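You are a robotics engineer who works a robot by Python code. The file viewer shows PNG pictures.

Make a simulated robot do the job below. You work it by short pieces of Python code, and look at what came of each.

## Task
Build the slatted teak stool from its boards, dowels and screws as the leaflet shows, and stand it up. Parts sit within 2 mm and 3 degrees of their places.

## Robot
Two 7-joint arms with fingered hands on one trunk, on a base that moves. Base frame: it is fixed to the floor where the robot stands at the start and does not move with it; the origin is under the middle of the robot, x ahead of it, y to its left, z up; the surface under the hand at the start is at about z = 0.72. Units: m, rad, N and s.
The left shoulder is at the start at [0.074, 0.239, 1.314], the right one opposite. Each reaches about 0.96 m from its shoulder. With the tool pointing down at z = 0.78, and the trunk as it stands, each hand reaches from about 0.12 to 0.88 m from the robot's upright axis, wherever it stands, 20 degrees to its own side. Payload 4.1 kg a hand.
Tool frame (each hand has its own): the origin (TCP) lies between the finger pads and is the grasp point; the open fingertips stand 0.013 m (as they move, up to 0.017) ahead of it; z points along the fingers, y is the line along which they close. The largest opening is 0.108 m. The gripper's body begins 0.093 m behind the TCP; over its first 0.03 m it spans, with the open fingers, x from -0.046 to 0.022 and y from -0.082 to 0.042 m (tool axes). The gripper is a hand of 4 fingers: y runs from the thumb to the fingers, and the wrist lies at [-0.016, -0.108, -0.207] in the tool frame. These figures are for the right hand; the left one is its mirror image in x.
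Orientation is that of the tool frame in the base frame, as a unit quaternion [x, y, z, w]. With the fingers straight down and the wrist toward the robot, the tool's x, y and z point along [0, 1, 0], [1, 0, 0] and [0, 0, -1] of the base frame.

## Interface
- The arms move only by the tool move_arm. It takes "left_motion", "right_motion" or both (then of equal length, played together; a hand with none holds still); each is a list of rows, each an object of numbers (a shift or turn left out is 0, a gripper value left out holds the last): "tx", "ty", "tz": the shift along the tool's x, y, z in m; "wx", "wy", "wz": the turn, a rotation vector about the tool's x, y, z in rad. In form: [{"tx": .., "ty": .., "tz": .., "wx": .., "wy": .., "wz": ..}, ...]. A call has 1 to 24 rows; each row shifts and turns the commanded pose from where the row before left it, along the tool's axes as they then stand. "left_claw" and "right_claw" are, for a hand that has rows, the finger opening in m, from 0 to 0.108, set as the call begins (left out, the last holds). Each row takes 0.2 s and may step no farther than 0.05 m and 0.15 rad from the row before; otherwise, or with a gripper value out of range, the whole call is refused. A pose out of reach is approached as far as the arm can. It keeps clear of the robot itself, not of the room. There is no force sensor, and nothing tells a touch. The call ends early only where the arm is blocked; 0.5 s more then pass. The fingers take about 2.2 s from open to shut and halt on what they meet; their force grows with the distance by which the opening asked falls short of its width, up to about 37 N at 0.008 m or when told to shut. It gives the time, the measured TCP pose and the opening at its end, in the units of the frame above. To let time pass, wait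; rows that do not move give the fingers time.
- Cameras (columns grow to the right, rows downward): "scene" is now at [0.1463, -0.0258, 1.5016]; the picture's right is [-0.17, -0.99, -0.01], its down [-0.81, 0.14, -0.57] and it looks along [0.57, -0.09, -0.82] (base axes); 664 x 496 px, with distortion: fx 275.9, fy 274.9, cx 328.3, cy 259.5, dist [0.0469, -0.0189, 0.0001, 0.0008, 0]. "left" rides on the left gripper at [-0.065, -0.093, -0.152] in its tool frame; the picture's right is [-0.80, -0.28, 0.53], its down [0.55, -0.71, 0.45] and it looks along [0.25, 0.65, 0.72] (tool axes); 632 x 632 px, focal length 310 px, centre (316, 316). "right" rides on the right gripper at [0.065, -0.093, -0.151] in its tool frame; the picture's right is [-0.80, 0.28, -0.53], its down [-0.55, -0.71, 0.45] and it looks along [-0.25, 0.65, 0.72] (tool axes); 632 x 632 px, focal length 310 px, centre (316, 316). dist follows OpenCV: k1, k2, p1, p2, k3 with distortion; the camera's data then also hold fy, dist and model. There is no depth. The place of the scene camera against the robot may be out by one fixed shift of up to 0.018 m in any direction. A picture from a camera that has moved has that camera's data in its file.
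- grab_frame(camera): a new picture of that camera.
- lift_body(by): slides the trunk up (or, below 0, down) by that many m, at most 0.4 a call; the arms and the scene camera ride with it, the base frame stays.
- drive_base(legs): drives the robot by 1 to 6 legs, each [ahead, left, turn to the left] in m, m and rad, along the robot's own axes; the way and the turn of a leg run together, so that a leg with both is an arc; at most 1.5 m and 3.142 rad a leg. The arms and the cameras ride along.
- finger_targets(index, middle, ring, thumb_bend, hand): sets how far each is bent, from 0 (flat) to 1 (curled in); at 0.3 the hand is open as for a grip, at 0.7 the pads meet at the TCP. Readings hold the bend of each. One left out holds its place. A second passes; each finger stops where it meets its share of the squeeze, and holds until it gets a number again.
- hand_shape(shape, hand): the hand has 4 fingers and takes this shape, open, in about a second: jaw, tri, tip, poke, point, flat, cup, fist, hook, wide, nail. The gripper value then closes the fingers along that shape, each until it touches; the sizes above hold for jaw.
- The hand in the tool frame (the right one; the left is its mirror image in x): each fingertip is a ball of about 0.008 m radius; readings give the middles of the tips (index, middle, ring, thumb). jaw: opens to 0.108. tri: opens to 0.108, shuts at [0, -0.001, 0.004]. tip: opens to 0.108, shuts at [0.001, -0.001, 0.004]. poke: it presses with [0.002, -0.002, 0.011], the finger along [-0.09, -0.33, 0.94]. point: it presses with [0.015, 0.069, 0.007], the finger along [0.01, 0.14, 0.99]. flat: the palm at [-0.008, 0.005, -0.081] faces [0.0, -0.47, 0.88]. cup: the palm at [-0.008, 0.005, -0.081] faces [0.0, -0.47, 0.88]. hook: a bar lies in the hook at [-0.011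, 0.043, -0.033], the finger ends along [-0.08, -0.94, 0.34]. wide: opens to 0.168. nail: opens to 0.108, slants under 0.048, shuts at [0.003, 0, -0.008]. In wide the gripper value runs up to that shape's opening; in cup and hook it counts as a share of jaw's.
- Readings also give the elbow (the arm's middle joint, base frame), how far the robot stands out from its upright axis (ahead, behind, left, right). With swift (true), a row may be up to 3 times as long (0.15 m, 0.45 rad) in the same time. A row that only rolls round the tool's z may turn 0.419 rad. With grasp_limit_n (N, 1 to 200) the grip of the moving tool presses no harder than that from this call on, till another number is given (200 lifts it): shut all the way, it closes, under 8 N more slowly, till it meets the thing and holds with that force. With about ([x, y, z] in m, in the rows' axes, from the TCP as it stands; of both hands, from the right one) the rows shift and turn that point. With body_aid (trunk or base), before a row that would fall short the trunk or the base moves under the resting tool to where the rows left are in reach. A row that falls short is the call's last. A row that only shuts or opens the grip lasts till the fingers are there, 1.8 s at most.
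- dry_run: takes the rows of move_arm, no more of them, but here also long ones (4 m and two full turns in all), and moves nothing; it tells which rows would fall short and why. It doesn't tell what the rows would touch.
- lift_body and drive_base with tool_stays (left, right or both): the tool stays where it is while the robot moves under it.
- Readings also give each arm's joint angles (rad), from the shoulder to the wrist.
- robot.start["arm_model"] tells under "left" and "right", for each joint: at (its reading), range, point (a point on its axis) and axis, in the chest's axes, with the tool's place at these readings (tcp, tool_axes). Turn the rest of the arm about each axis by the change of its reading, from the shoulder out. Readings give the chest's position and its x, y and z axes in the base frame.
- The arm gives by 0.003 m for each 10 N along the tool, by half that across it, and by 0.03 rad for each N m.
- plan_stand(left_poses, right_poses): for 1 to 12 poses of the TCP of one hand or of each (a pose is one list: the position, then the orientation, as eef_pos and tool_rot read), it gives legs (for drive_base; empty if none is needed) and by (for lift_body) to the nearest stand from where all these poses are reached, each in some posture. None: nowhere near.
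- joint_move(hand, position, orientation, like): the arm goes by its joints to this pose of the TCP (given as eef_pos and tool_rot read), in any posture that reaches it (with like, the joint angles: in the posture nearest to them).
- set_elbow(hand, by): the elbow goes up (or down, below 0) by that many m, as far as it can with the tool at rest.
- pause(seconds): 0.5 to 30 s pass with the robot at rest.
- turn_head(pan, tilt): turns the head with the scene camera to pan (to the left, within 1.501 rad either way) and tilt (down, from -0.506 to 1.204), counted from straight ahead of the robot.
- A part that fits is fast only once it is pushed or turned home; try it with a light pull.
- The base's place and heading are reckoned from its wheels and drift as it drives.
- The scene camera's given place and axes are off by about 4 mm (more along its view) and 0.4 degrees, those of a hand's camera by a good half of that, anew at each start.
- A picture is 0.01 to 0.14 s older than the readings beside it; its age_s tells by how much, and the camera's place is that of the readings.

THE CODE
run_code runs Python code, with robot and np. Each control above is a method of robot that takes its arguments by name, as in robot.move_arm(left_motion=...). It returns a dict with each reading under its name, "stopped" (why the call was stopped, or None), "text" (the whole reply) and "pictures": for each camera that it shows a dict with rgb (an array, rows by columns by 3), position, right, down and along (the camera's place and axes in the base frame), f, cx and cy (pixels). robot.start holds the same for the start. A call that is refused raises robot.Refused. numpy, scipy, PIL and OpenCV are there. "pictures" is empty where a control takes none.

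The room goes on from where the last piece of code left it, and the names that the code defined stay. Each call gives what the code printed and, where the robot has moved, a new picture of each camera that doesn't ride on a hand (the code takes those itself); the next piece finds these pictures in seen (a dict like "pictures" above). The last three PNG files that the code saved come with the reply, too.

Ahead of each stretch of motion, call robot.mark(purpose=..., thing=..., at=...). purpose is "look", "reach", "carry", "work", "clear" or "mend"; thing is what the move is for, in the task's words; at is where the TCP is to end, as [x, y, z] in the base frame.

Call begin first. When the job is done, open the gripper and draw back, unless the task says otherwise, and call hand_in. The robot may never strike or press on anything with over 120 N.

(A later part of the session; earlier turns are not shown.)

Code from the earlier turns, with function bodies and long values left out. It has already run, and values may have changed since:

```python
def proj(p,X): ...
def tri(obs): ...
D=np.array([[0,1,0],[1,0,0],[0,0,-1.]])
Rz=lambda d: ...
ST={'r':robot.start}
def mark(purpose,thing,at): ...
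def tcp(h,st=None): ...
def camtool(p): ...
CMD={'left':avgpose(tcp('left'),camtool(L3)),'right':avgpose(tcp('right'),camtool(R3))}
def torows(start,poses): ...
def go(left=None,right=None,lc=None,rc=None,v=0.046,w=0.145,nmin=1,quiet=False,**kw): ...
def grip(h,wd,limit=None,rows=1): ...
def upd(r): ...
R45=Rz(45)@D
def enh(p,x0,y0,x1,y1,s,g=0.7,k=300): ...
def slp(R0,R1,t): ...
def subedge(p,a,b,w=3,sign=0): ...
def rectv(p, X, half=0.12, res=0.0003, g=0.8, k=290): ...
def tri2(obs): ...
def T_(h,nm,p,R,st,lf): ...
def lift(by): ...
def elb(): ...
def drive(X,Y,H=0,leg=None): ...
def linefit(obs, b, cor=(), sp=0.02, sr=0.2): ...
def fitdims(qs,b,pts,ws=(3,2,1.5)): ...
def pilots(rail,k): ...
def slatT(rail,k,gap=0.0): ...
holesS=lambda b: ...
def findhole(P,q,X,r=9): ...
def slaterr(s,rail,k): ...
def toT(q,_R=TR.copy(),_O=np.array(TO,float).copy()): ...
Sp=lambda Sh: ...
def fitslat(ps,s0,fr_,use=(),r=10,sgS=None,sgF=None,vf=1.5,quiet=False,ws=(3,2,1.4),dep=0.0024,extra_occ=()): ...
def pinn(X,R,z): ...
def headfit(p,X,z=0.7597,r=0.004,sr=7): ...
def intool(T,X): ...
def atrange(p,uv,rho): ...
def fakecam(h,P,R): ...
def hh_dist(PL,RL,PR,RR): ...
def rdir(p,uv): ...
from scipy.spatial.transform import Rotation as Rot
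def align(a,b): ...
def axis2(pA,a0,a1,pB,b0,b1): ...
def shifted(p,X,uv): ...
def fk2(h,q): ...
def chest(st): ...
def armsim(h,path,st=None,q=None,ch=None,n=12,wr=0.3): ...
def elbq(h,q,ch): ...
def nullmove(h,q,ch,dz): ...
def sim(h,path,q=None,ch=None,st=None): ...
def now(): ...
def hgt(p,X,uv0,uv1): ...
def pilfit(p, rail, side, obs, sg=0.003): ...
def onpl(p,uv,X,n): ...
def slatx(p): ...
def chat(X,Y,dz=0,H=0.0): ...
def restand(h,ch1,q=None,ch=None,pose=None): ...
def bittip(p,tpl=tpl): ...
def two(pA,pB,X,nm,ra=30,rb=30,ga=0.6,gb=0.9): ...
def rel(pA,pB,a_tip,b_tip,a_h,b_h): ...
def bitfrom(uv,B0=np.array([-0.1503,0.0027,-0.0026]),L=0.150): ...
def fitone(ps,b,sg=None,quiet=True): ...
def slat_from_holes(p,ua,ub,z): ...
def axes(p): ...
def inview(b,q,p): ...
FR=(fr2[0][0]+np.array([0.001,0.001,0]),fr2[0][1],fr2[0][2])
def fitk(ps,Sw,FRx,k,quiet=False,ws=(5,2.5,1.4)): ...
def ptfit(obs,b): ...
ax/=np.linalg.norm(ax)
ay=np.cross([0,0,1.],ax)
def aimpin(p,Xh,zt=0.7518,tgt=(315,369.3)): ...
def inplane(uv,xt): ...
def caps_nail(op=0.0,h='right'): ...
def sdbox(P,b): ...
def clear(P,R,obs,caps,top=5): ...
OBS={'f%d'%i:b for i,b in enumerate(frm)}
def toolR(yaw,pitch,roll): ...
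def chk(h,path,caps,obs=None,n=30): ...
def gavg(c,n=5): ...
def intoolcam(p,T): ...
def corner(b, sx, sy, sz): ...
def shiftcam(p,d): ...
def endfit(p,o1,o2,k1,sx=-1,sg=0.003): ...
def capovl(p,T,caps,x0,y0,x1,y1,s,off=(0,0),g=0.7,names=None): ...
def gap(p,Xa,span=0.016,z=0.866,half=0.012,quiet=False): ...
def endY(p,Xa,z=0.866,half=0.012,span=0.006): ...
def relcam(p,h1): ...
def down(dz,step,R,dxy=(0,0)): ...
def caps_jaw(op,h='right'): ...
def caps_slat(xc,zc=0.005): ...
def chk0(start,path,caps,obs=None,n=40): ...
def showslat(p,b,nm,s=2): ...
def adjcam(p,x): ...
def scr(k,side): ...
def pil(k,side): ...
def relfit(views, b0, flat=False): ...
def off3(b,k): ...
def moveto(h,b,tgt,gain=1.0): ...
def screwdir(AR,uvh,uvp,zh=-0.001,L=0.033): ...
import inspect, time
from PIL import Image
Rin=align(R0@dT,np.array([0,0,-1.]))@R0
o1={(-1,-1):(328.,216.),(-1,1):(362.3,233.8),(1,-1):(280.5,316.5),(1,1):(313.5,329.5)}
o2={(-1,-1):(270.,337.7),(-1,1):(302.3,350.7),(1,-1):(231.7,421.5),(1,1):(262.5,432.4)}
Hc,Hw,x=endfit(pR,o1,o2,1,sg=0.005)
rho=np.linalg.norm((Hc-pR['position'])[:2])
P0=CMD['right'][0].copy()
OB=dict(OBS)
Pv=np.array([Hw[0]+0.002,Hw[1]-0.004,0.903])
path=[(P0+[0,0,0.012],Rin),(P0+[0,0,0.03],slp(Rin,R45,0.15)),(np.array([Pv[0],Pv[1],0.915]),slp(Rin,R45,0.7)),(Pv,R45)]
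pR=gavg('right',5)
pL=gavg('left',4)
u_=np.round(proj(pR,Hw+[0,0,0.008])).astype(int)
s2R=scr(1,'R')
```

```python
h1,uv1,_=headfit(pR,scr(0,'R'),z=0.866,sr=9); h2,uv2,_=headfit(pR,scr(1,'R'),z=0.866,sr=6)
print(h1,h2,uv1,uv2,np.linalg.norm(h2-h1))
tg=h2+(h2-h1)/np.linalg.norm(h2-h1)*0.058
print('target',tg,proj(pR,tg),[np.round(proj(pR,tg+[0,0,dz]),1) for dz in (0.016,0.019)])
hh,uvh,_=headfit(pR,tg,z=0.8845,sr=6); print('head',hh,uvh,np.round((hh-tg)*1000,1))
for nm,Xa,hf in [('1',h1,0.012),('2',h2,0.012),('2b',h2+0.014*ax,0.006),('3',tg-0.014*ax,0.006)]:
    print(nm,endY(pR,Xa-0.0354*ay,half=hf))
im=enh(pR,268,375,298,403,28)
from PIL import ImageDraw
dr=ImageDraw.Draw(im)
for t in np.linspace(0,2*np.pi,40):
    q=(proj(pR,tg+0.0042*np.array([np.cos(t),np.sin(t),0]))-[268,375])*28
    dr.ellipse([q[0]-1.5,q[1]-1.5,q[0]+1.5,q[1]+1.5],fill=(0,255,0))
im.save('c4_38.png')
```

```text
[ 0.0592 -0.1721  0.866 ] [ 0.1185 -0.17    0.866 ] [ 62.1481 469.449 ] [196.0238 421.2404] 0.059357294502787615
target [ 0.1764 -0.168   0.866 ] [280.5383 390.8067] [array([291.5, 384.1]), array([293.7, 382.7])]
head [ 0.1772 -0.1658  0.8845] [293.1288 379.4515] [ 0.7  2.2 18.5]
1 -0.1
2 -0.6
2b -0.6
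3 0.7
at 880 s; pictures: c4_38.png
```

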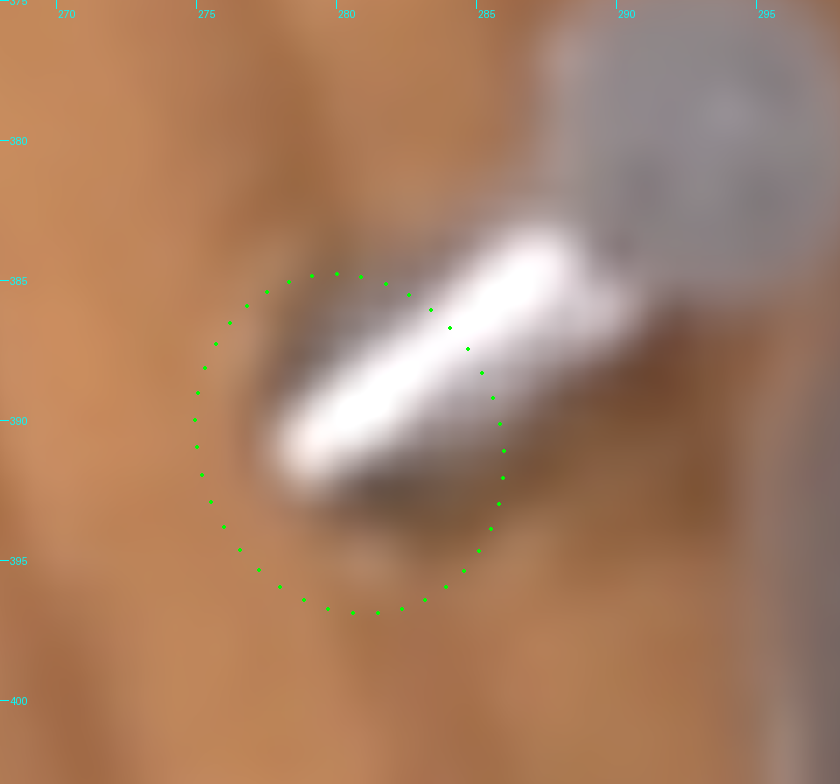

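```python
RS={}
for k in ['B','C','Dd']:
    hh,uv,sc=headfit(pR,OBS[k][0]+[0.002,0,0],sr=6); print(k,hh,uv,sc)
RS={'B':np.array([0.2405,-0.290,0.7597]),'C':np.array([0.210,-0.320,0.7597]),'Dd':np.array([0.2405,-0.320,0.7597])}
PCH=np.array([0.0012,0.003,-0.0033])
for k,Xh in RS.items():
    OBk={n:b for n,b in OBS.items() if n!=k}
    for yaw in (20,30,45,55):
        R=Rz(yaw)@D; P=Xh-R@PCH
        print(k,yaw,np.round(P,4),clear(P,R,OBk,caps_nail(0.018),3))
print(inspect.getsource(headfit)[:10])
```

```text
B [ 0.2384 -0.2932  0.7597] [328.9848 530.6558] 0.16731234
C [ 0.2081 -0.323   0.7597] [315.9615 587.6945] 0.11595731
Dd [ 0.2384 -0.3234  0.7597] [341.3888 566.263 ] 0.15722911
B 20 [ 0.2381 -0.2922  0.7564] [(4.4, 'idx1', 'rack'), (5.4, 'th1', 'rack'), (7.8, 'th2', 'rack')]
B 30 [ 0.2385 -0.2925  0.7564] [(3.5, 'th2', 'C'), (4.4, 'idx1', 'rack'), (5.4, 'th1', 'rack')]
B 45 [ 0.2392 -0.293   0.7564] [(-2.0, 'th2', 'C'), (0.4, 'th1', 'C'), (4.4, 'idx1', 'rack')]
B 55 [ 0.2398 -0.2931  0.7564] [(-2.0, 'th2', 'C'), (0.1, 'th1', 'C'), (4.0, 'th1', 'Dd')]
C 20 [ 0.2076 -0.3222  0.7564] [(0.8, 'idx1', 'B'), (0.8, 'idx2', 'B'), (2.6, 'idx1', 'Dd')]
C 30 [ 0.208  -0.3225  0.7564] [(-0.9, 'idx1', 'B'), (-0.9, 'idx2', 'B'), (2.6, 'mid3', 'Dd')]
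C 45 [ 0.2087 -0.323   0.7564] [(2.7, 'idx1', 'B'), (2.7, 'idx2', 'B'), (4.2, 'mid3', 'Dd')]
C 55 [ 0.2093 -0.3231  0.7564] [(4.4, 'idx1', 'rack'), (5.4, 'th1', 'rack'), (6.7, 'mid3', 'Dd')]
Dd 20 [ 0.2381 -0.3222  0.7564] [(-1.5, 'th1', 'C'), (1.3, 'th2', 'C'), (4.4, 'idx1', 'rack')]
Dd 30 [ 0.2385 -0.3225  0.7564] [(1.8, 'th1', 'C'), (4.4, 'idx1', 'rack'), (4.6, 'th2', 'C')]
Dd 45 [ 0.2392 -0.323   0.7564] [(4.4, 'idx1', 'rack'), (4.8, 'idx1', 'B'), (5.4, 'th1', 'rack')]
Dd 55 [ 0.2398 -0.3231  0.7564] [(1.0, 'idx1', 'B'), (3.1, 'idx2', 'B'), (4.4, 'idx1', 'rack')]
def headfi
at 880 s; pictures: none, as the robot has not moved
```

```python
Xh=RS['Dd']; Ph=Xh-R45@PCH+[0,0,0.008]
path=[(np.array([0.19,-0.24,0.905]),R45),(np.array([0.225,-0.305,0.84]),R45),(Ph+[0,0,0.018],R45),(Ph,R45)]
OBk={n:b for n,b in OB.items() if n!='Dd'}
chk('right',path,caps_nail(0.018),OBk,n=60)
mark('reach','screw for slat 3',Ph)
go(right=path,v=0.035)
time.sleep(0.4)
pR=gavg('right',5)
enh(pR,260,320,360,420,8).save('c4_39.png')
T=camtool(pR)
hh,uv,sc=headfit(pR,Xh,sr=7); print(hh,uv,sc,np.round(intool(T,hh)*1000,1))
for k in ['B','C']:
    print(k,headfit(pR,RS[k],sr=7))
```

```text
[((9.6, 'idx1', 'B'), np.float64(1.0)), ((12.9, 'idx1', 'B'), np.float64(0.98)), ((16.5, 'idx1', 'B'), np.float64(0.97)), ((17.8, 'idx1', 'scr'), np.float64(0.02)), ((18.0, 'idx1', 'scr'), np.float64(0.0)), ((18.2, 'idx1', 'scr'), np.float64(0.03))]
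rows 10 t 882.9
right tcp [ 0.2377 -0.3256  0.7654] off(mm) [-1.5 -2.7  1. ] rot(mrad) [-0.  4. -1.] grip 0.0172 q [ 0.81  0.85 -1.78  1.45 -0.24 -0.18  1.53]
[ 0.2379 -0.3202  0.7597] [303.4273 373.7656] 0.13862276 [3.8 3.8 5.5]
B (array([ 0.2377, -0.2896,  0.7597]), array([286.433 , 328.8835]), np.float32(0.1769423))
C (array([ 0.2069, -0.3208,  0.7597]), array([259.1086, 387.7883]), np.float32(0.16698337))
at 883 s; pictures: scene, c4_39.png
```

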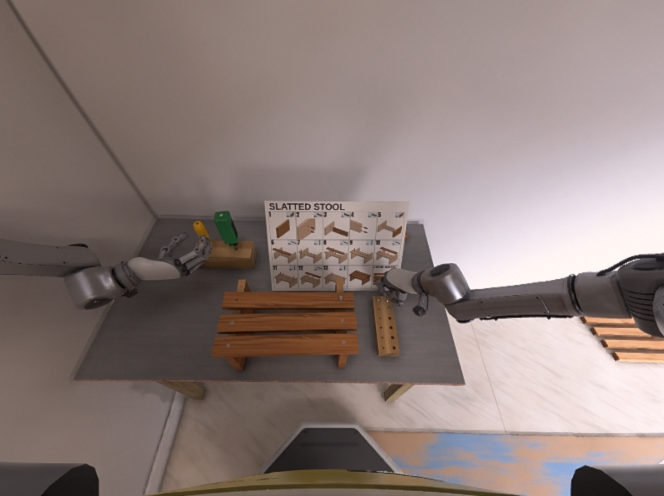

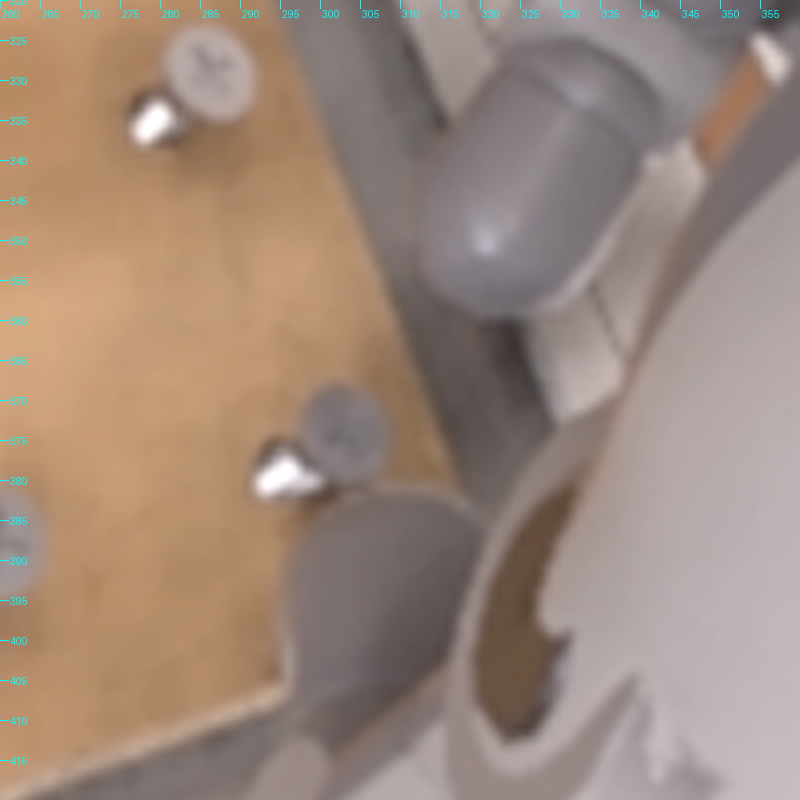

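```python
dW=T[1]@(intool(T,hh)-PCH); print(dW)
P0=CMD['right'][0].copy()
pts=[(P0+dW*[1,1,0.45],R45),(P0+dW*[1,1,0.8],R45),(P0+dW,R45)]
r=upd(robot.move_arm(right_motion=torows(CMD['right'],pts))); CMD['right']=pts[-1]
print(r.get('stopped'),np.round((tcp('right')[0]-CMD['right'][0])*1000,1))
time.sleep(0.4)
pR=gavg('right',5)
enh(pR,270,330,350,410,10).save('c4_40.png')
T=camtool(pR)
hh,uv,sc=headfit(pR,hh,sr=5); print(hh,uv,sc,np.round(intool(T,hh)*1000,1))
```

```text
[-0.0013  0.0023 -0.0089]
None [-0.8 -2.7  1. ]
[ 0.2366 -0.3221  0.7597] [313.7095 375.5407] 0.1324786 [ 0.7  1.  -3.3]
at 884 s; pictures: scene, c4_40.png
```

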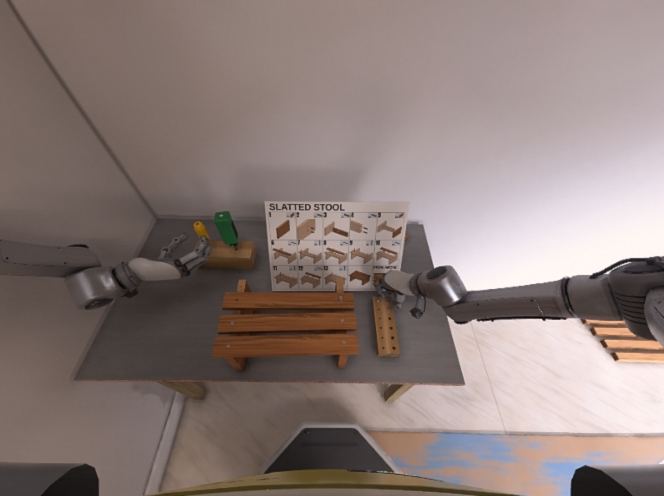

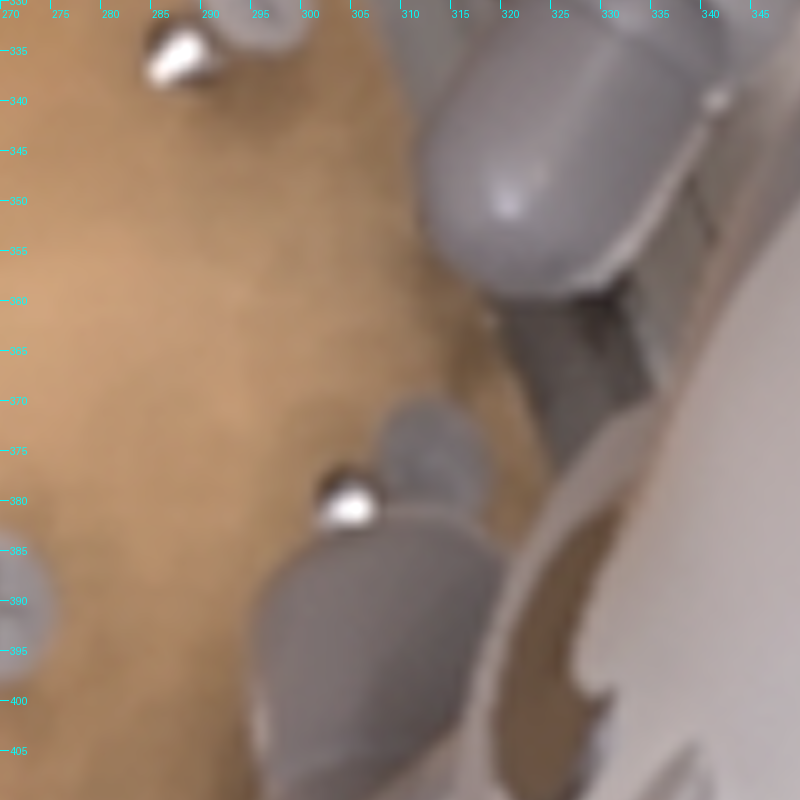

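```python
dW=T[1]@np.array([-0.0003,-0.0017,0.0]); P0=CMD['right'][0].copy()
pts=[(P0+dW,R45)]
r=upd(robot.move_arm(right_motion=torows(CMD['right'],pts))); CMD['right']=pts[-1]
time.sleep(0.3)
pR=gavg('right',4); T=camtool(pR)
hh,uv,sc=headfit(pR,hh,sr=5); hT=intool(T,hh); print(hh,uv,sc,np.round(hT*1000,1))
a=enh(pR,270,330,350,410,9)
if abs(hT[0]-0.0012)<0.0013 and abs(hT[1]-0.003)<0.0015:
    r=grip('right',0.0,limit=5); upd(robot.pause(seconds=0.5)); time.sleep(0.3)
    pR=gavg('right',4)
W=Image.new('RGB',(1440,720)); W.paste(a,(0,0)); W.paste(enh(pR,270,330,350,410,9),(720,0)); W.save('c4_41.png')
```

```text
[ 0.2376 -0.322   0.7597] [315.2506 374.4704] 0.14327586 [ 0.   2.1 -3.4]
right grip 0.0006 bend [0.74, 0.97, 0.98, 0.29] tips [[0.0032, 0.0052, -0.0075], [-0.0093, -0.0039, -0.0571], [-0.0275, -0.0082, -0.065], [0.002, -0.0082, -0.0096]]
at 886 s; pictures: scene, c4_41.png
```

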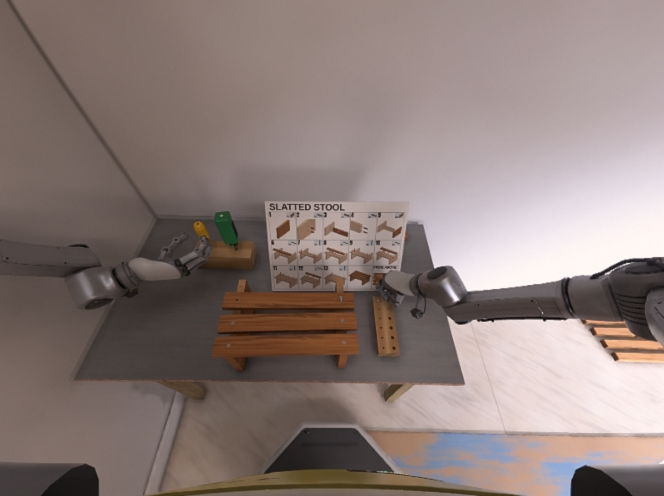

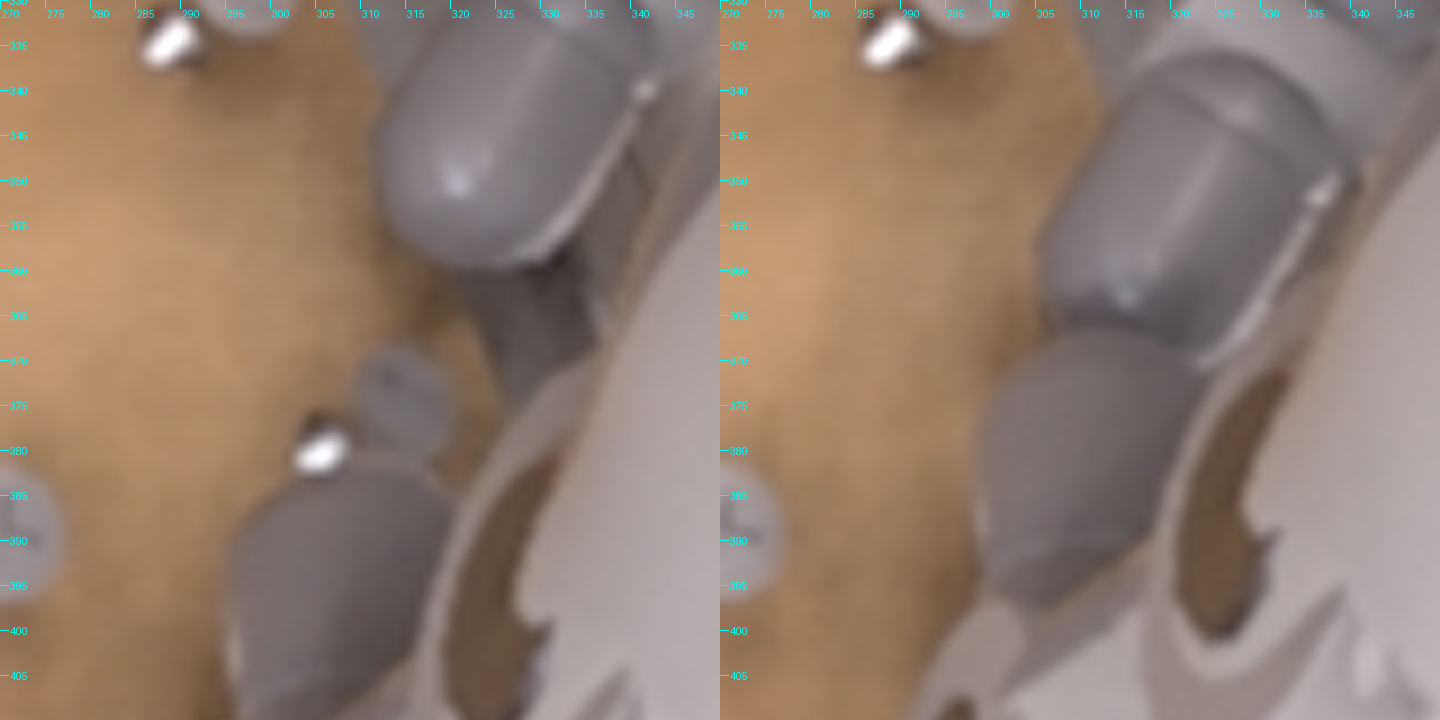

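```python
P0=CMD['right'][0].copy()
mark('carry','screw for slat 3',P0+[0,0,0.04])
pts=[(P0+[0,0,0.008*i],R45) for i in range(1,6)]
r=upd(robot.move_arm(right_motion=torows(CMD['right'],pts))); CMD['right']=pts[-1]
print(r.get('stopped'),r['right_grip_width'],r['right_fingertips'])
time.sleep(0.4)
pR=gavg('right',4)
enh(pR,250,330,350,430,8).save('c4_42.png')
```

```text
None 0.0002 [[0.0028, 0.0064, -0.0067], [-0.0095, -0.0028, -0.0573], [-0.0264, -0.0058, -0.0665], [0.0019, -0.0078, -0.0087]]
at 888 s; pictures: scene, c4_42.png
```

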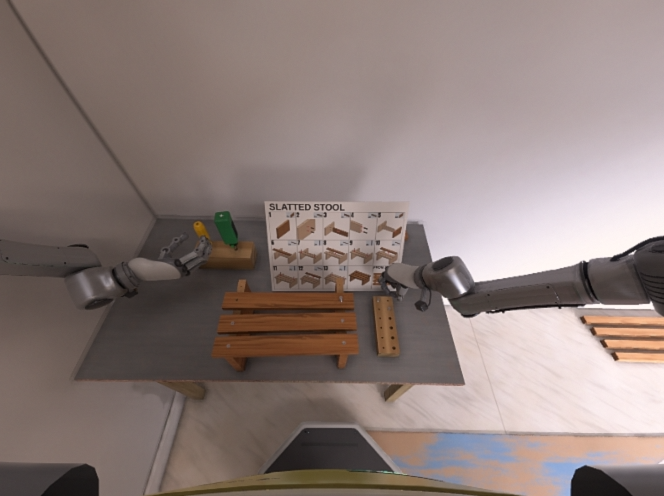

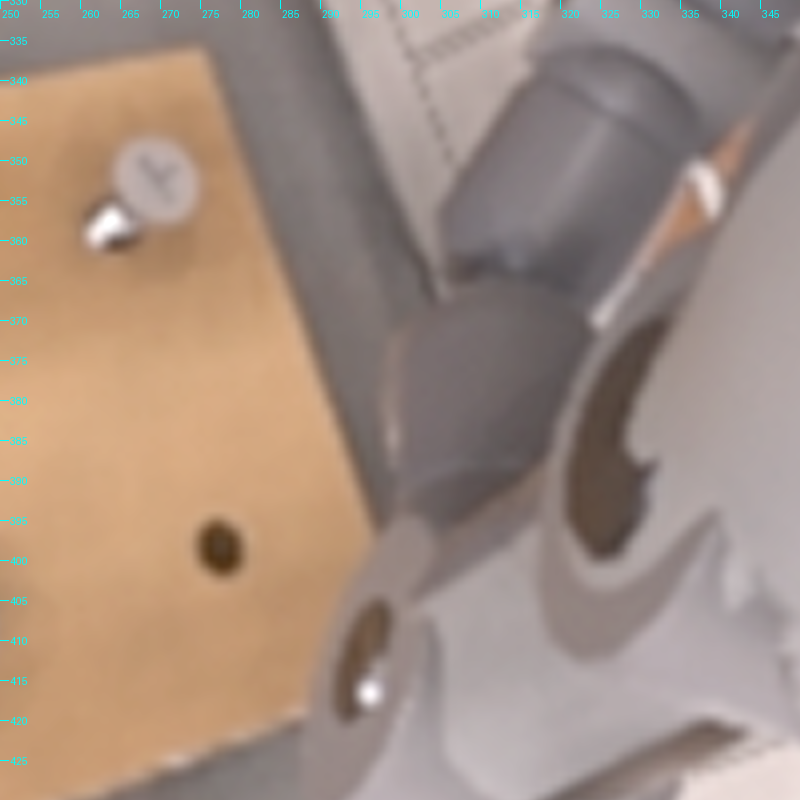

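```python
pS=gavg('scene',6); T=camtool(pR)
u_=np.round(proj(pS,T[0])).astype(int); print(u_,proj(pS,T[0]+T[1]@np.array([0,0,0.03])))
enh(pS,u_[0]-30,u_[1]-25,u_[0]+30,u_[1]+35,13).save('c4_43.png')
Image.fromarray(np.asarray(pR['rgb']).astype(np.uint8)).save('c4_44.png')
for t in [(0,0,0.03),(-0.008,0,0.029),(-0.012,0,0.028),(-0.02,0,0.024),(0,-0.01,0.028),(0,0.01,0.028)]:
    print(t,proj(pR,T[0]+T[1]@np.array(t)))
```

```text
[387 294] [385.445  298.6078]
(0, 0, 0.03) [287.7771 392.8157]
(-0.008, 0, 0.029) [298.2875 398.2497]
(-0.012, 0, 0.028) [303.8697 400.7548]
(-0.02, 0, 0.024) [316.5763 405.0271]
(0, -0.01, 0.028) [283.8594 405.5238]
(0, 0.01, 0.028) [294.1873 379.3065]
at 888 s; pictures: c4_43.png, c4_44.png
```

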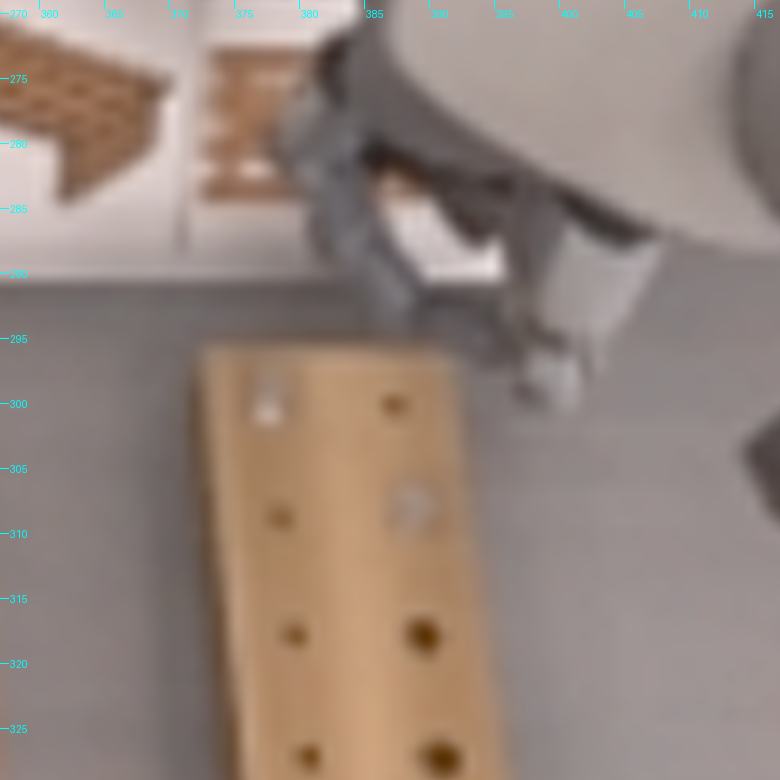

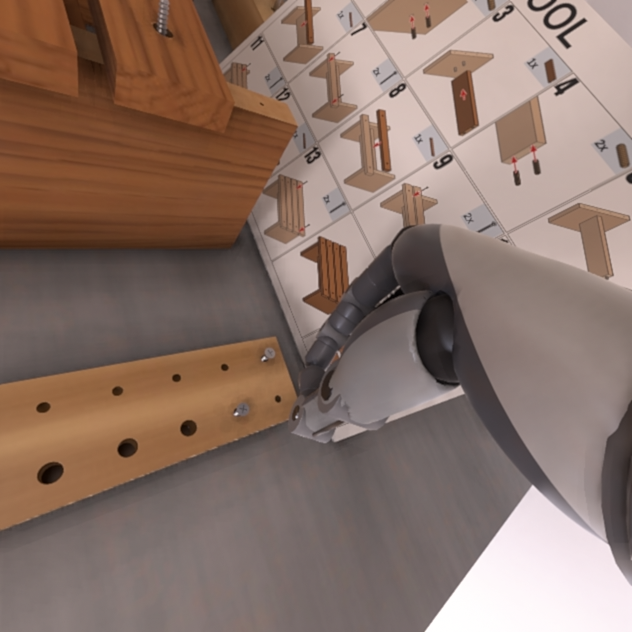

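```python
hL3=np.array([0.173,0.112,0.866])
Ph=hL3+[-0.008,0.008,0.055]
path=[(np.array([0.23,-0.315,0.85]),R45),(np.array([0.205,-0.26,0.93]),R45),(np.array([0.18,-0.05,0.94]),R45),(Ph,R45)]
capsS=caps_nail(0)+[('scr',np.array([0,0,-0.003]),np.array([-0.015,0,0.029]),0.006)]
chk('right',path,capsS,{n:b for n,b in OB.items() if n not in('Dd',)},n=60)
def capdist(T1,c1,T2,c2):
    best=(9,)
    for n,a,b,r in c1:
        p=T1[0]+(a+np.linspace(0,1,10)[:,None]*(b-a))@T1[1].T
        for m,c,d,s in c2:
            q=T2[0]+(c+np.linspace(0,1,10)[:,None]*(d-c))@T2[1].T
            dd=np.linalg.norm(p[:,None]-q[None],axis=2).min()-r-s
            if dd<best[0]: best=(round(float(dd),4),n,m)
    return best
for tilt in (0,25):
    R=R45@Rot.from_euler('y',tilt,degrees=True).as_matrix()
    print(tilt,R@np.array([-np.sin(np.radians(tilt)),0,np.cos(np.radians(tilt))]),capdist((Ph,R),caps_nail(0),CMD['left'],caps_jaw(0.049,'left')))
    sim('right',path[:-1]+[(Ph,R)],st=now())
```

```text
[((10.6, 'scr', 'rack'), np.float64(0.0)), ((19.2, 'scr', 's3'), np.float64(1.0)), ((20.1, 'scr', 'rack'), np.float64(0.02)), ((20.8, 'scr', 's3'), np.float64(0.98)), ((22.5, 'scr', 's3'), np.float64(0.97)), ((24.1, 'scr', 's3'), np.float64(0.95))]
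0 [ 0.  0. -1.] (0.0331, 'idx3', 'f2')
  [ 0.23  -0.315  0.85 ] [ 1.01  0.97 -1.93  1.7  -0.17 -0.26  1.6 ] elb [ 0.043 -0.608  1.291] wr [ 0.16 -0.4   1.06] mg 0.64 j3
  [ 0.205 -0.26   0.93 ] [ 1.25  0.98 -2.06  1.99 -0.04 -0.47  1.63] elb [ 0.072 -0.59   1.358] wr [ 0.14 -0.35  1.14] mg 0.50 j3
  [ 0.18 -0.05  0.94] [ 1.38  0.5  -2.01  1.95  0.23 -0.8   1.72] elb [ 0.147 -0.415  1.336] wr [ 0.11 -0.14  1.15] mg 0.56 j3
  [0.165 0.12  0.921] [ 1.43  0.07 -1.94  1.6   0.46 -0.83  1.71] elb [ 0.133 -0.254  1.306] wr [0.1  0.03 1.13] mg 0.47 j2
25 [-0. -0. -1.] (0.0365, 'idx3', 'f2')
  [ 0.23  -0.315  0.85 ] [ 1.01  0.97 -1.93  1.7  -0.17 -0.26  1.6 ] elb [ 0.043 -0.608  1.291] wr [ 0.16 -0.4   1.06] mg 0.64 j3
  [ 0.205 -0.26   0.93 ] [ 1.25  0.98 -2.06  1.99 -0.04 -0.47  1.63] elb [ 0.072 -0.59   1.358] wr [ 0.14 -0.35  1.14] mg 0.50 j3
  [ 0.18 -0.05  0.94] [ 1.38  0.5  -2.01  1.95  0.23 -0.8   1.72] elb [ 0.147 -0.415  1.336] wr [ 0.11 -0.14  1.15] mg 0.56 j3
  [0.165 0.12  0.921] [ 1.26  0.21 -1.85  1.53  0.41 -0.39  1.75] elb [ 0.133 -0.325  1.263] wr [ 0.16 -0.03  1.1 ] mg 0.61 j2
at 888 s; pictures: none, as the robot has not moved
```

```python
Rt=R45@Rot.from_euler('y',18,degrees=True).as_matrix()
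Ph=hL3+[-0.002,0.0,0.05]
path=[(np.array([0.23,-0.315,0.85]),R45),(np.array([0.205,-0.26,0.93]),slp(R45,Rt,0.2)),(np.array([0.18,-0.05,0.94]),slp(R45,Rt,0.7)),(Ph,Rt)]
print(capdist((Ph,Rt),caps_nail(0),CMD['left'],caps_jaw(0.049,'left')))
mark('carry','screw for slat 3',Ph)
go(right=path,v=0.038)
time.sleep(0.4)
pR=gavg('right',5); pL=gavg('left',5)
Image.fromarray(np.asarray(pL['rgb']).astype(np.uint8)).save('c4_45.png')
two(pR,pL,hL3+[0,0,0.025],'c4_46.png',ra=45,rb=60)
print(ST['r']['right_grip_width'],ST['r']['right_fingertips'])
```

```text
(0.0391, 'idx3', 'f2')
rows 18 t 891.8
right tcp [0.171  0.1124 0.9159] off(mm) [ 0.   0.4 -0.1] rot(mrad) [-3.  1.  1.] grip 0.0002 q [ 1.33  0.18 -1.91  1.55  0.37 -0.51  1.8 ]
0.0002 [[0.0042, 0.0053, -0.0075], [-0.0088, -0.0028, -0.0613], [-0.0262, -0.0055, -0.0682], [0.0019, -0.0078, -0.0087]]
at 892 s; pictures: scene, c4_45.png, c4_46.png
```

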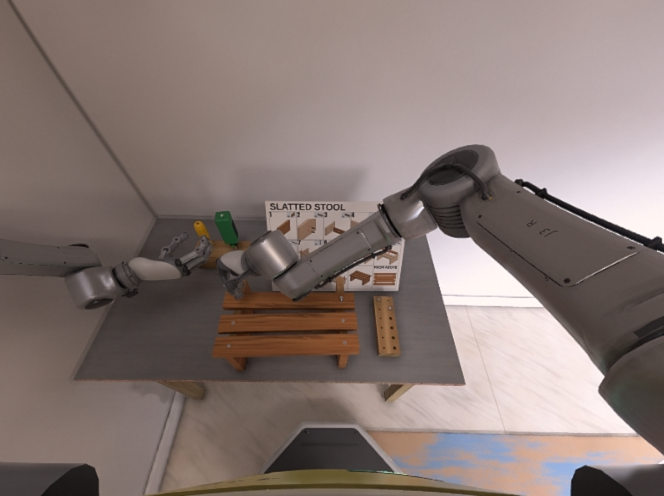

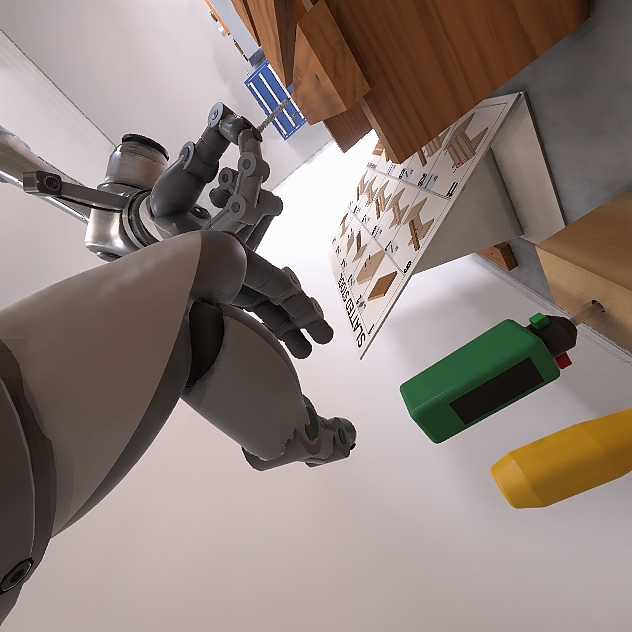

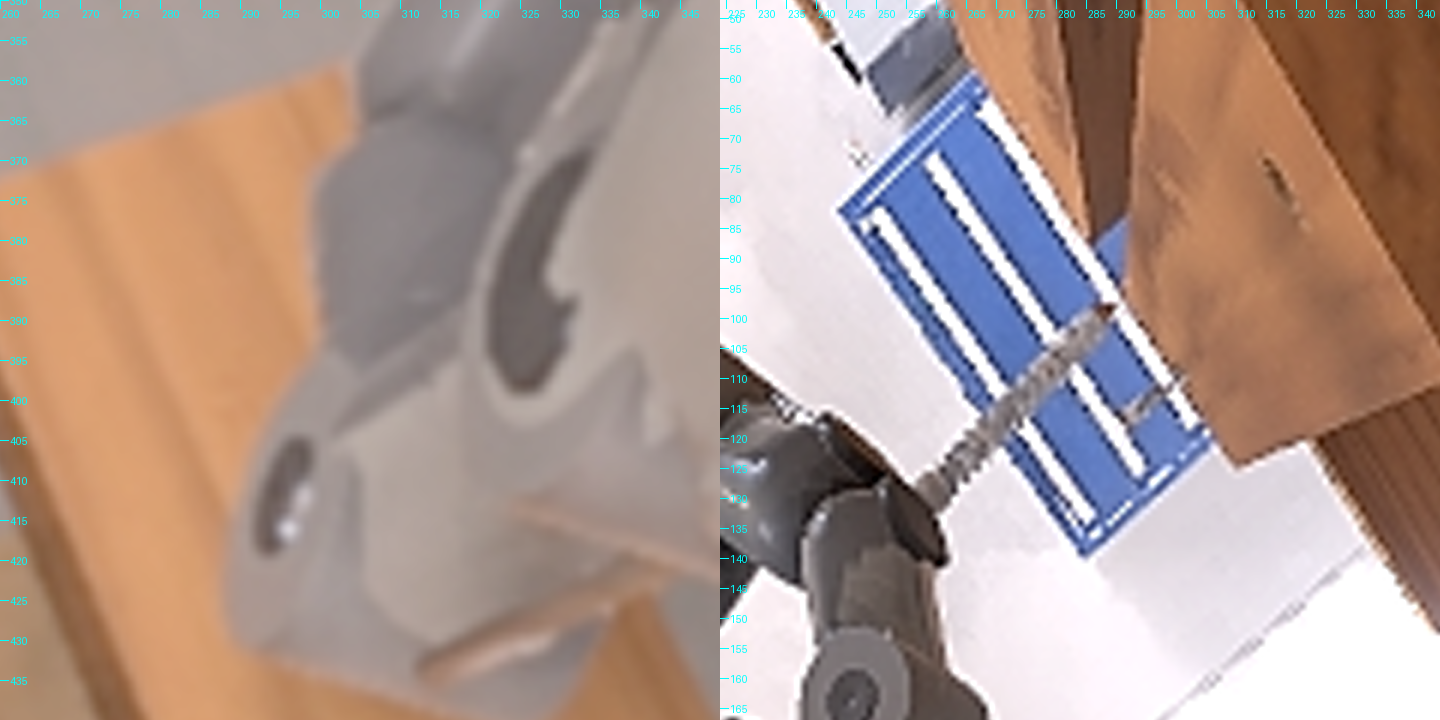

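```python
T=camtool(pR)
pS=gavg('scene',8)
u_=np.round(proj(pS,T[0])).astype(int); print(u_)
enh(pS,u_[0]-22,u_[1]-20,u_[0]+22,u_[1]+24,18).save('c4_47.png')
Yp=T[0][1]
a=onpl(pL,np.array([289.3,97.3]),np.array([0,Yp,0]),np.array([0,1.,0])); b=onpl(pL,np.array([258.,130.]),np.array([0,Yp,0]),np.array([0,1.,0]))
print(a,b,(a-b)/np.linalg.norm(a-b),np.linalg.norm(a-b))
# in plane of the tool
for y0 in (0,):
    a=onpl(pL,np.array([289.3,97.3]),T[0]+y0*T[1][:,1],T[1][:,1]); b=onpl(pL,np.array([258.,130.]),T[0]+y0*T[1][:,1],T[1][:,1])
    print(intool(T,a),intool(T,b),intool(T,a)-intool(T,b),a,b,proj(pR,a),proj(pS,a),proj(pS,b))
print('hole',proj(pL,hL3),proj(pR,hL3),proj(pS,hL3))
# fingertip check
for t in [ST['r']['right_fingertips'][0],ST['r']['right_fingertips'][3]]: print(proj(pL,T[0]+T[1]@np.array(t)),proj(pS,T[0]+T[1]@np.array(t)))
```

```text
[231 293]
[0.171  0.1124 0.8848] [0.1724 0.1124 0.9129] [-0.0513  0.     -0.9987] 0.02815490754540263
[-0.0098 -0.      0.0295] [-0.0029  0.      0.002 ] [-0.0069 -0.      0.0274] [0.171  0.1122 0.8847] [0.1723 0.1109 0.913 ] [300.0744 399.698 ] [234.5139 298.1236] [232.3594 292.594 ]
hole [314.3709  78.9838] [296.9458 409.0327] [236.4831 300.6392]
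[245.5837 143.1981] [228.7244 290.1021]
[239.3328 133.3242] [232.484  292.6199]
at 892 s; pictures: c4_47.png
```

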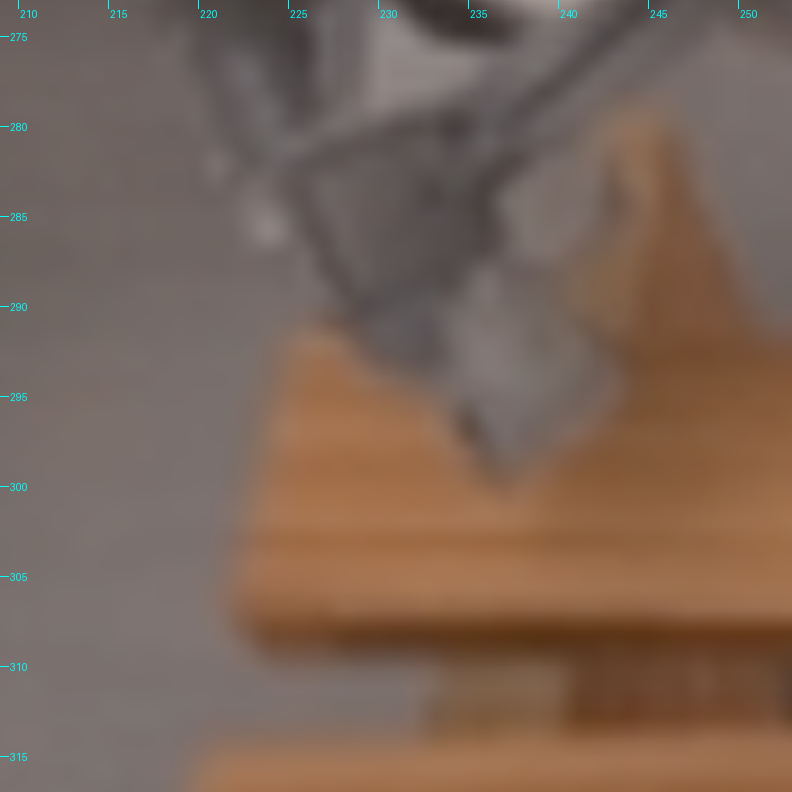

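```python
AL1=intoolcam(pL,T); obs1=(np.array([289.3,97.3]),np.array([258.,130.]))
pL1=pL; pR1=pR; T1=T
ptT=np.array([-0.0098,0,0.0295]); dT=np.array([-0.0069,0,0.0274]); dT/=np.linalg.norm(dT)
for yaw in (0,10,20):
    R0=Rz(yaw)@D; R=align(R0@dT,np.array([0,0,-1.]))@R0
    P=hL3+[0,0,0.009]-R@ptT
    print(yaw,P,capdist((P,R),caps_nail(0),CMD['left'],caps_jaw(0.049,'left')),capdist((P+[0,0,-0.025],R),caps_nail(0.02),CMD['left'],caps_jaw(0.049,'left')),clear(P+[0,0,-0.026],R,OB,caps_nail(0),3))
    sim('right',[(P,R)],st=now())
Image.fromarray(np.asarray(pR['rgb']).astype(np.uint8)).save('c4_48.png')
s2L=scr(1,'L'); gap(pR,s2L+0.033*ax,span=0.02)
```

```text
0 [0.173  0.1143 0.906 ] (0.0513, 'idx3', 'f2') (0.0571, 'idx3', 'f2') [(11.7, 'idx1', 's3'), (12.4, 'th1', 's3'), (16.5, 'th2', 's3')]
  [0.173 0.114 0.906] [ 1.17  0.03 -1.77  1.57  0.36 -1.29  2.26] elb [ 0.107 -0.267  1.216] wr [0.06 0.05 1.1 ] mg 0.43 j2
10 [0.1726 0.1143 0.906 ] (0.0459, 'idx3', 'f2') (0.0511, 'idx3', 'f2') [(11.7, 'idx1', 's3'), (12.4, 'th1', 's3'), (16.6, 'th2', 's3')]
  [0.173 0.114 0.906] [ 1.2   0.08 -1.8   1.6   0.34 -1.14  2.16] elb [ 0.116 -0.28   1.229] wr [0.08 0.03 1.1 ] mg 0.48 j2
20 [0.1722 0.1142 0.906 ] (0.042, 'idx3', 'f2') (0.0469, 'idx3', 'f2') [(11.7, 'idx1', 's3'), (12.4, 'th1', 's3'), (16.6, 'th2', 's3')]
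  [0.172 0.114 0.906] [ 1.24  0.11 -1.84  1.6   0.33 -0.98  2.06] elb [ 0.124 -0.291  1.242] wr [0.09 0.01 1.1 ] mg 0.52 j2
edges -8.2 11.7 gap 19.9 grad [-4.5  3.5]
at 892 s; pictures: c4_48.png
```

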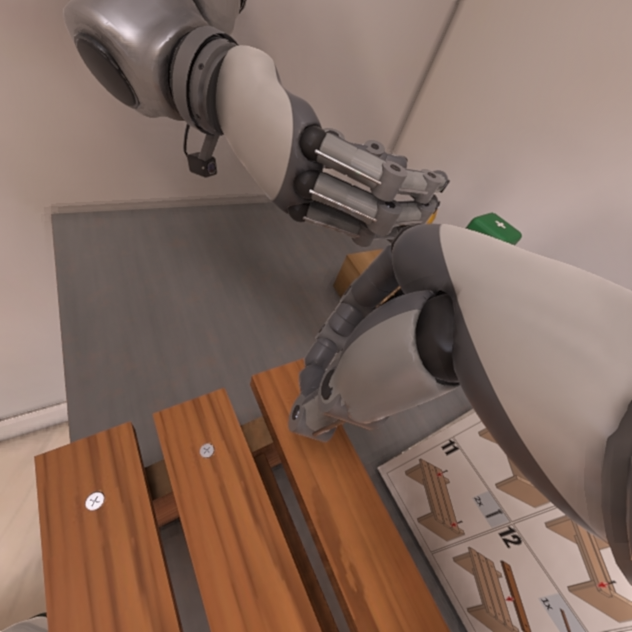

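```python
h1,uv1,_=headfit(pR,scr(0,'L'),z=0.866,sr=9); h2,uv2,_=headfit(pR,scr(1,'L'),z=0.866,sr=7)
print(h1,h2,np.linalg.norm(h2-h1),scr(1,'L'))
for nm,Xa,hf in [('1',h1,0.012),('2',h2,0.012),('3',h2+0.056*ax,0.008)]: print(nm,endY(pR,Xa+0.0354*ay,half=hf))
R0=Rz(5)@D; RtL=align(R0@dT,np.array([0,0,-1.]))@R0
P=hL3+[0.001,0.0,0.009]-RtL@ptT
mark('carry','screw for slat 3',P)
go(right=[(P,RtL)],v=0.02,w=0.12)
time.sleep(0.4)
pR=gavg('right',5); pL=gavg('left',5); T=camtool(pR)
Image.fromarray(np.asarray(pR['rgb']).astype(np.uint8)).save('c4_49.png')
two(pR,pL,hL3+[0,0,0.018],'c4_50.png',ra=45,rb=45)
```

```text
[0.0499 0.1083 0.866 ] [0.1085 0.1101 0.866 ] 0.058667439660974166 [0.1074 0.1103 0.8667]
1 0.3
2 0.0
3 0.9
rows 8 t 893.7
right tcp [0.1736 0.1127 0.9079] off(mm) [-0.2 -1.5  1.9] rot(mrad) [ 5.  1. -1.] grip 0.0002 q [ 1.2   0.04 -1.82  1.58  0.35 -1.22  2.24]
at 894 s; pictures: scene, c4_49.png, c4_50.png
```

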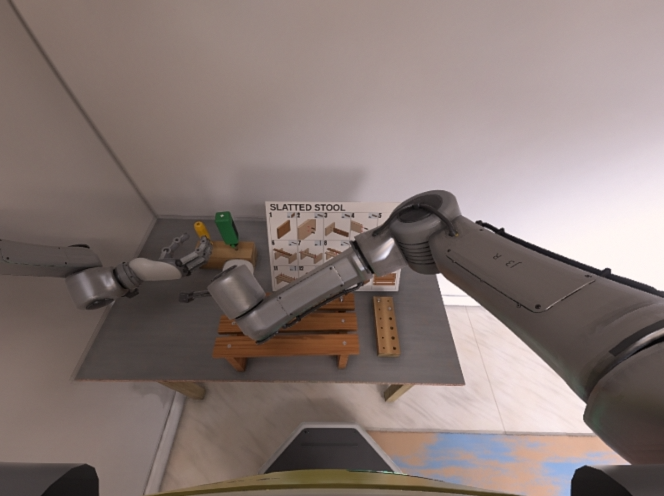

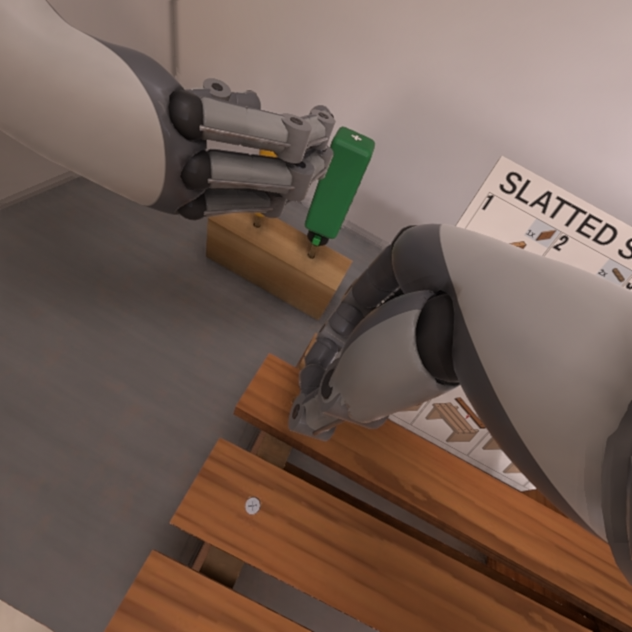

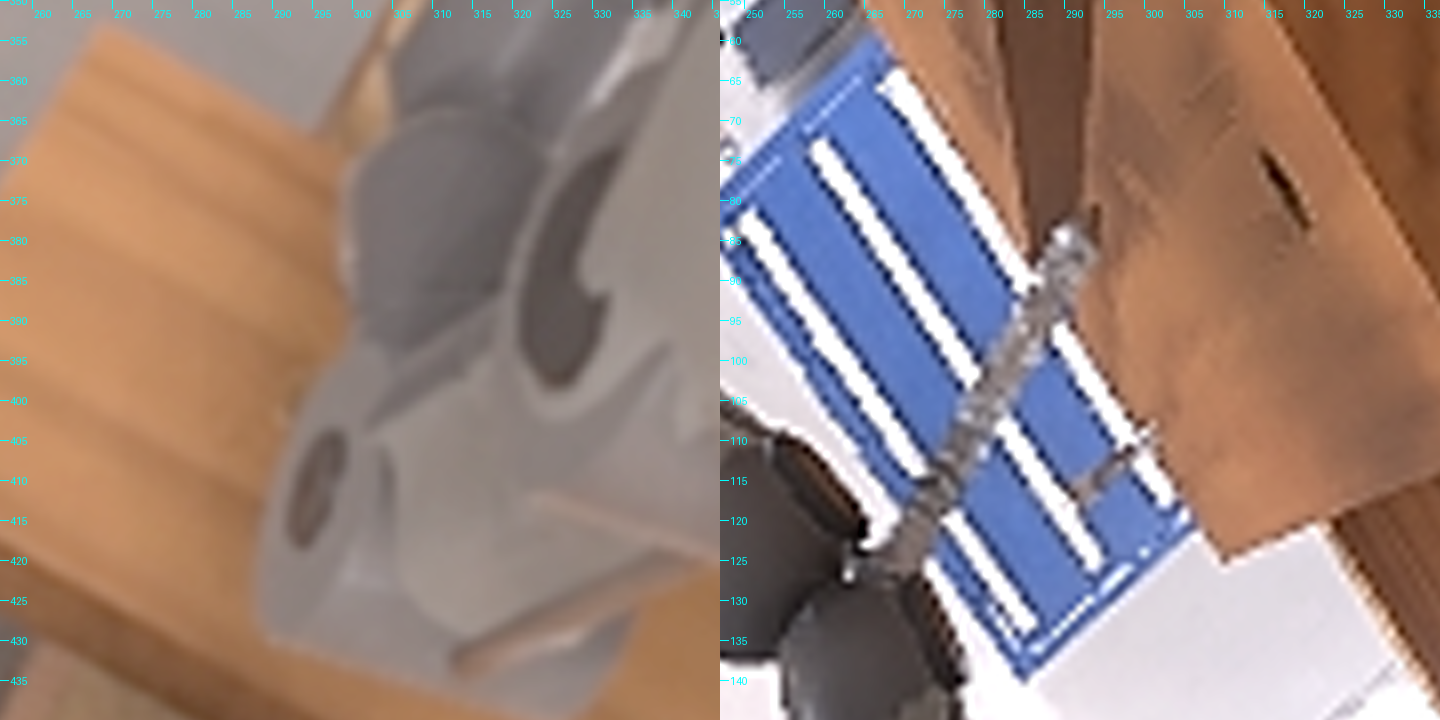

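```python
AL2=intoolcam(pL,T); obs2=(np.array([294.3,80.7]),np.array([268.5,125.]))
d=-axis2(AL1,obs1[0],obs1[1],AL2,obs2[0],obs2[1]); print('dir',d)
X,res=tri([(AL1,obs1[0]),(AL2,obs2[0])]); print('pt',X,res,'head',X-0.035*d, proj(pR,T[0]+T[1]@X))
print('world dir',T[1]@d,'pt',T[0]+T[1]@X)
print('hole in left',onpl(pL,np.array([317.3,78.5]),np.array([0,0.112,0]),np.array([0,1.,0])))
h2,uv2,_=headfit(pR,scr(1,'L'),z=0.866,sr=7); print(h2,uv2)
gap(pR,s2L+0.033*ax+0.022*ay,span=0.02,half=0.008)
for nm,Xa,hf in [('2',h2,0.012),('3',h2+0.066*ax,0.012)]: print(nm,endY(pR,Xa+0.0354*ay,half=hf))
enh(pL,250,100,290,140,20).save('c4_51.png')
```

```text
dir [-0.4812 -0.3015  0.8232]
pt [-0.0176 -0.009   0.028 ] [array([ 0.2, -0.3]), array([-0.3,  0.3])] head [-0.0008  0.0015 -0.0009] [306.5325 417.0283]
world dir [-0.2791 -0.2855 -0.9168] pt [0.1653 0.1017 0.8759]
hole in left [0.1739 0.112  0.8642]
[0.109  0.1086 0.866 ] [252.3503 505.1729]
edges -7.2 13.3 gap 20.5 grad [-3.8  2.7]
2 0.1
3 -0.1
at 894 s; pictures: c4_51.png
```

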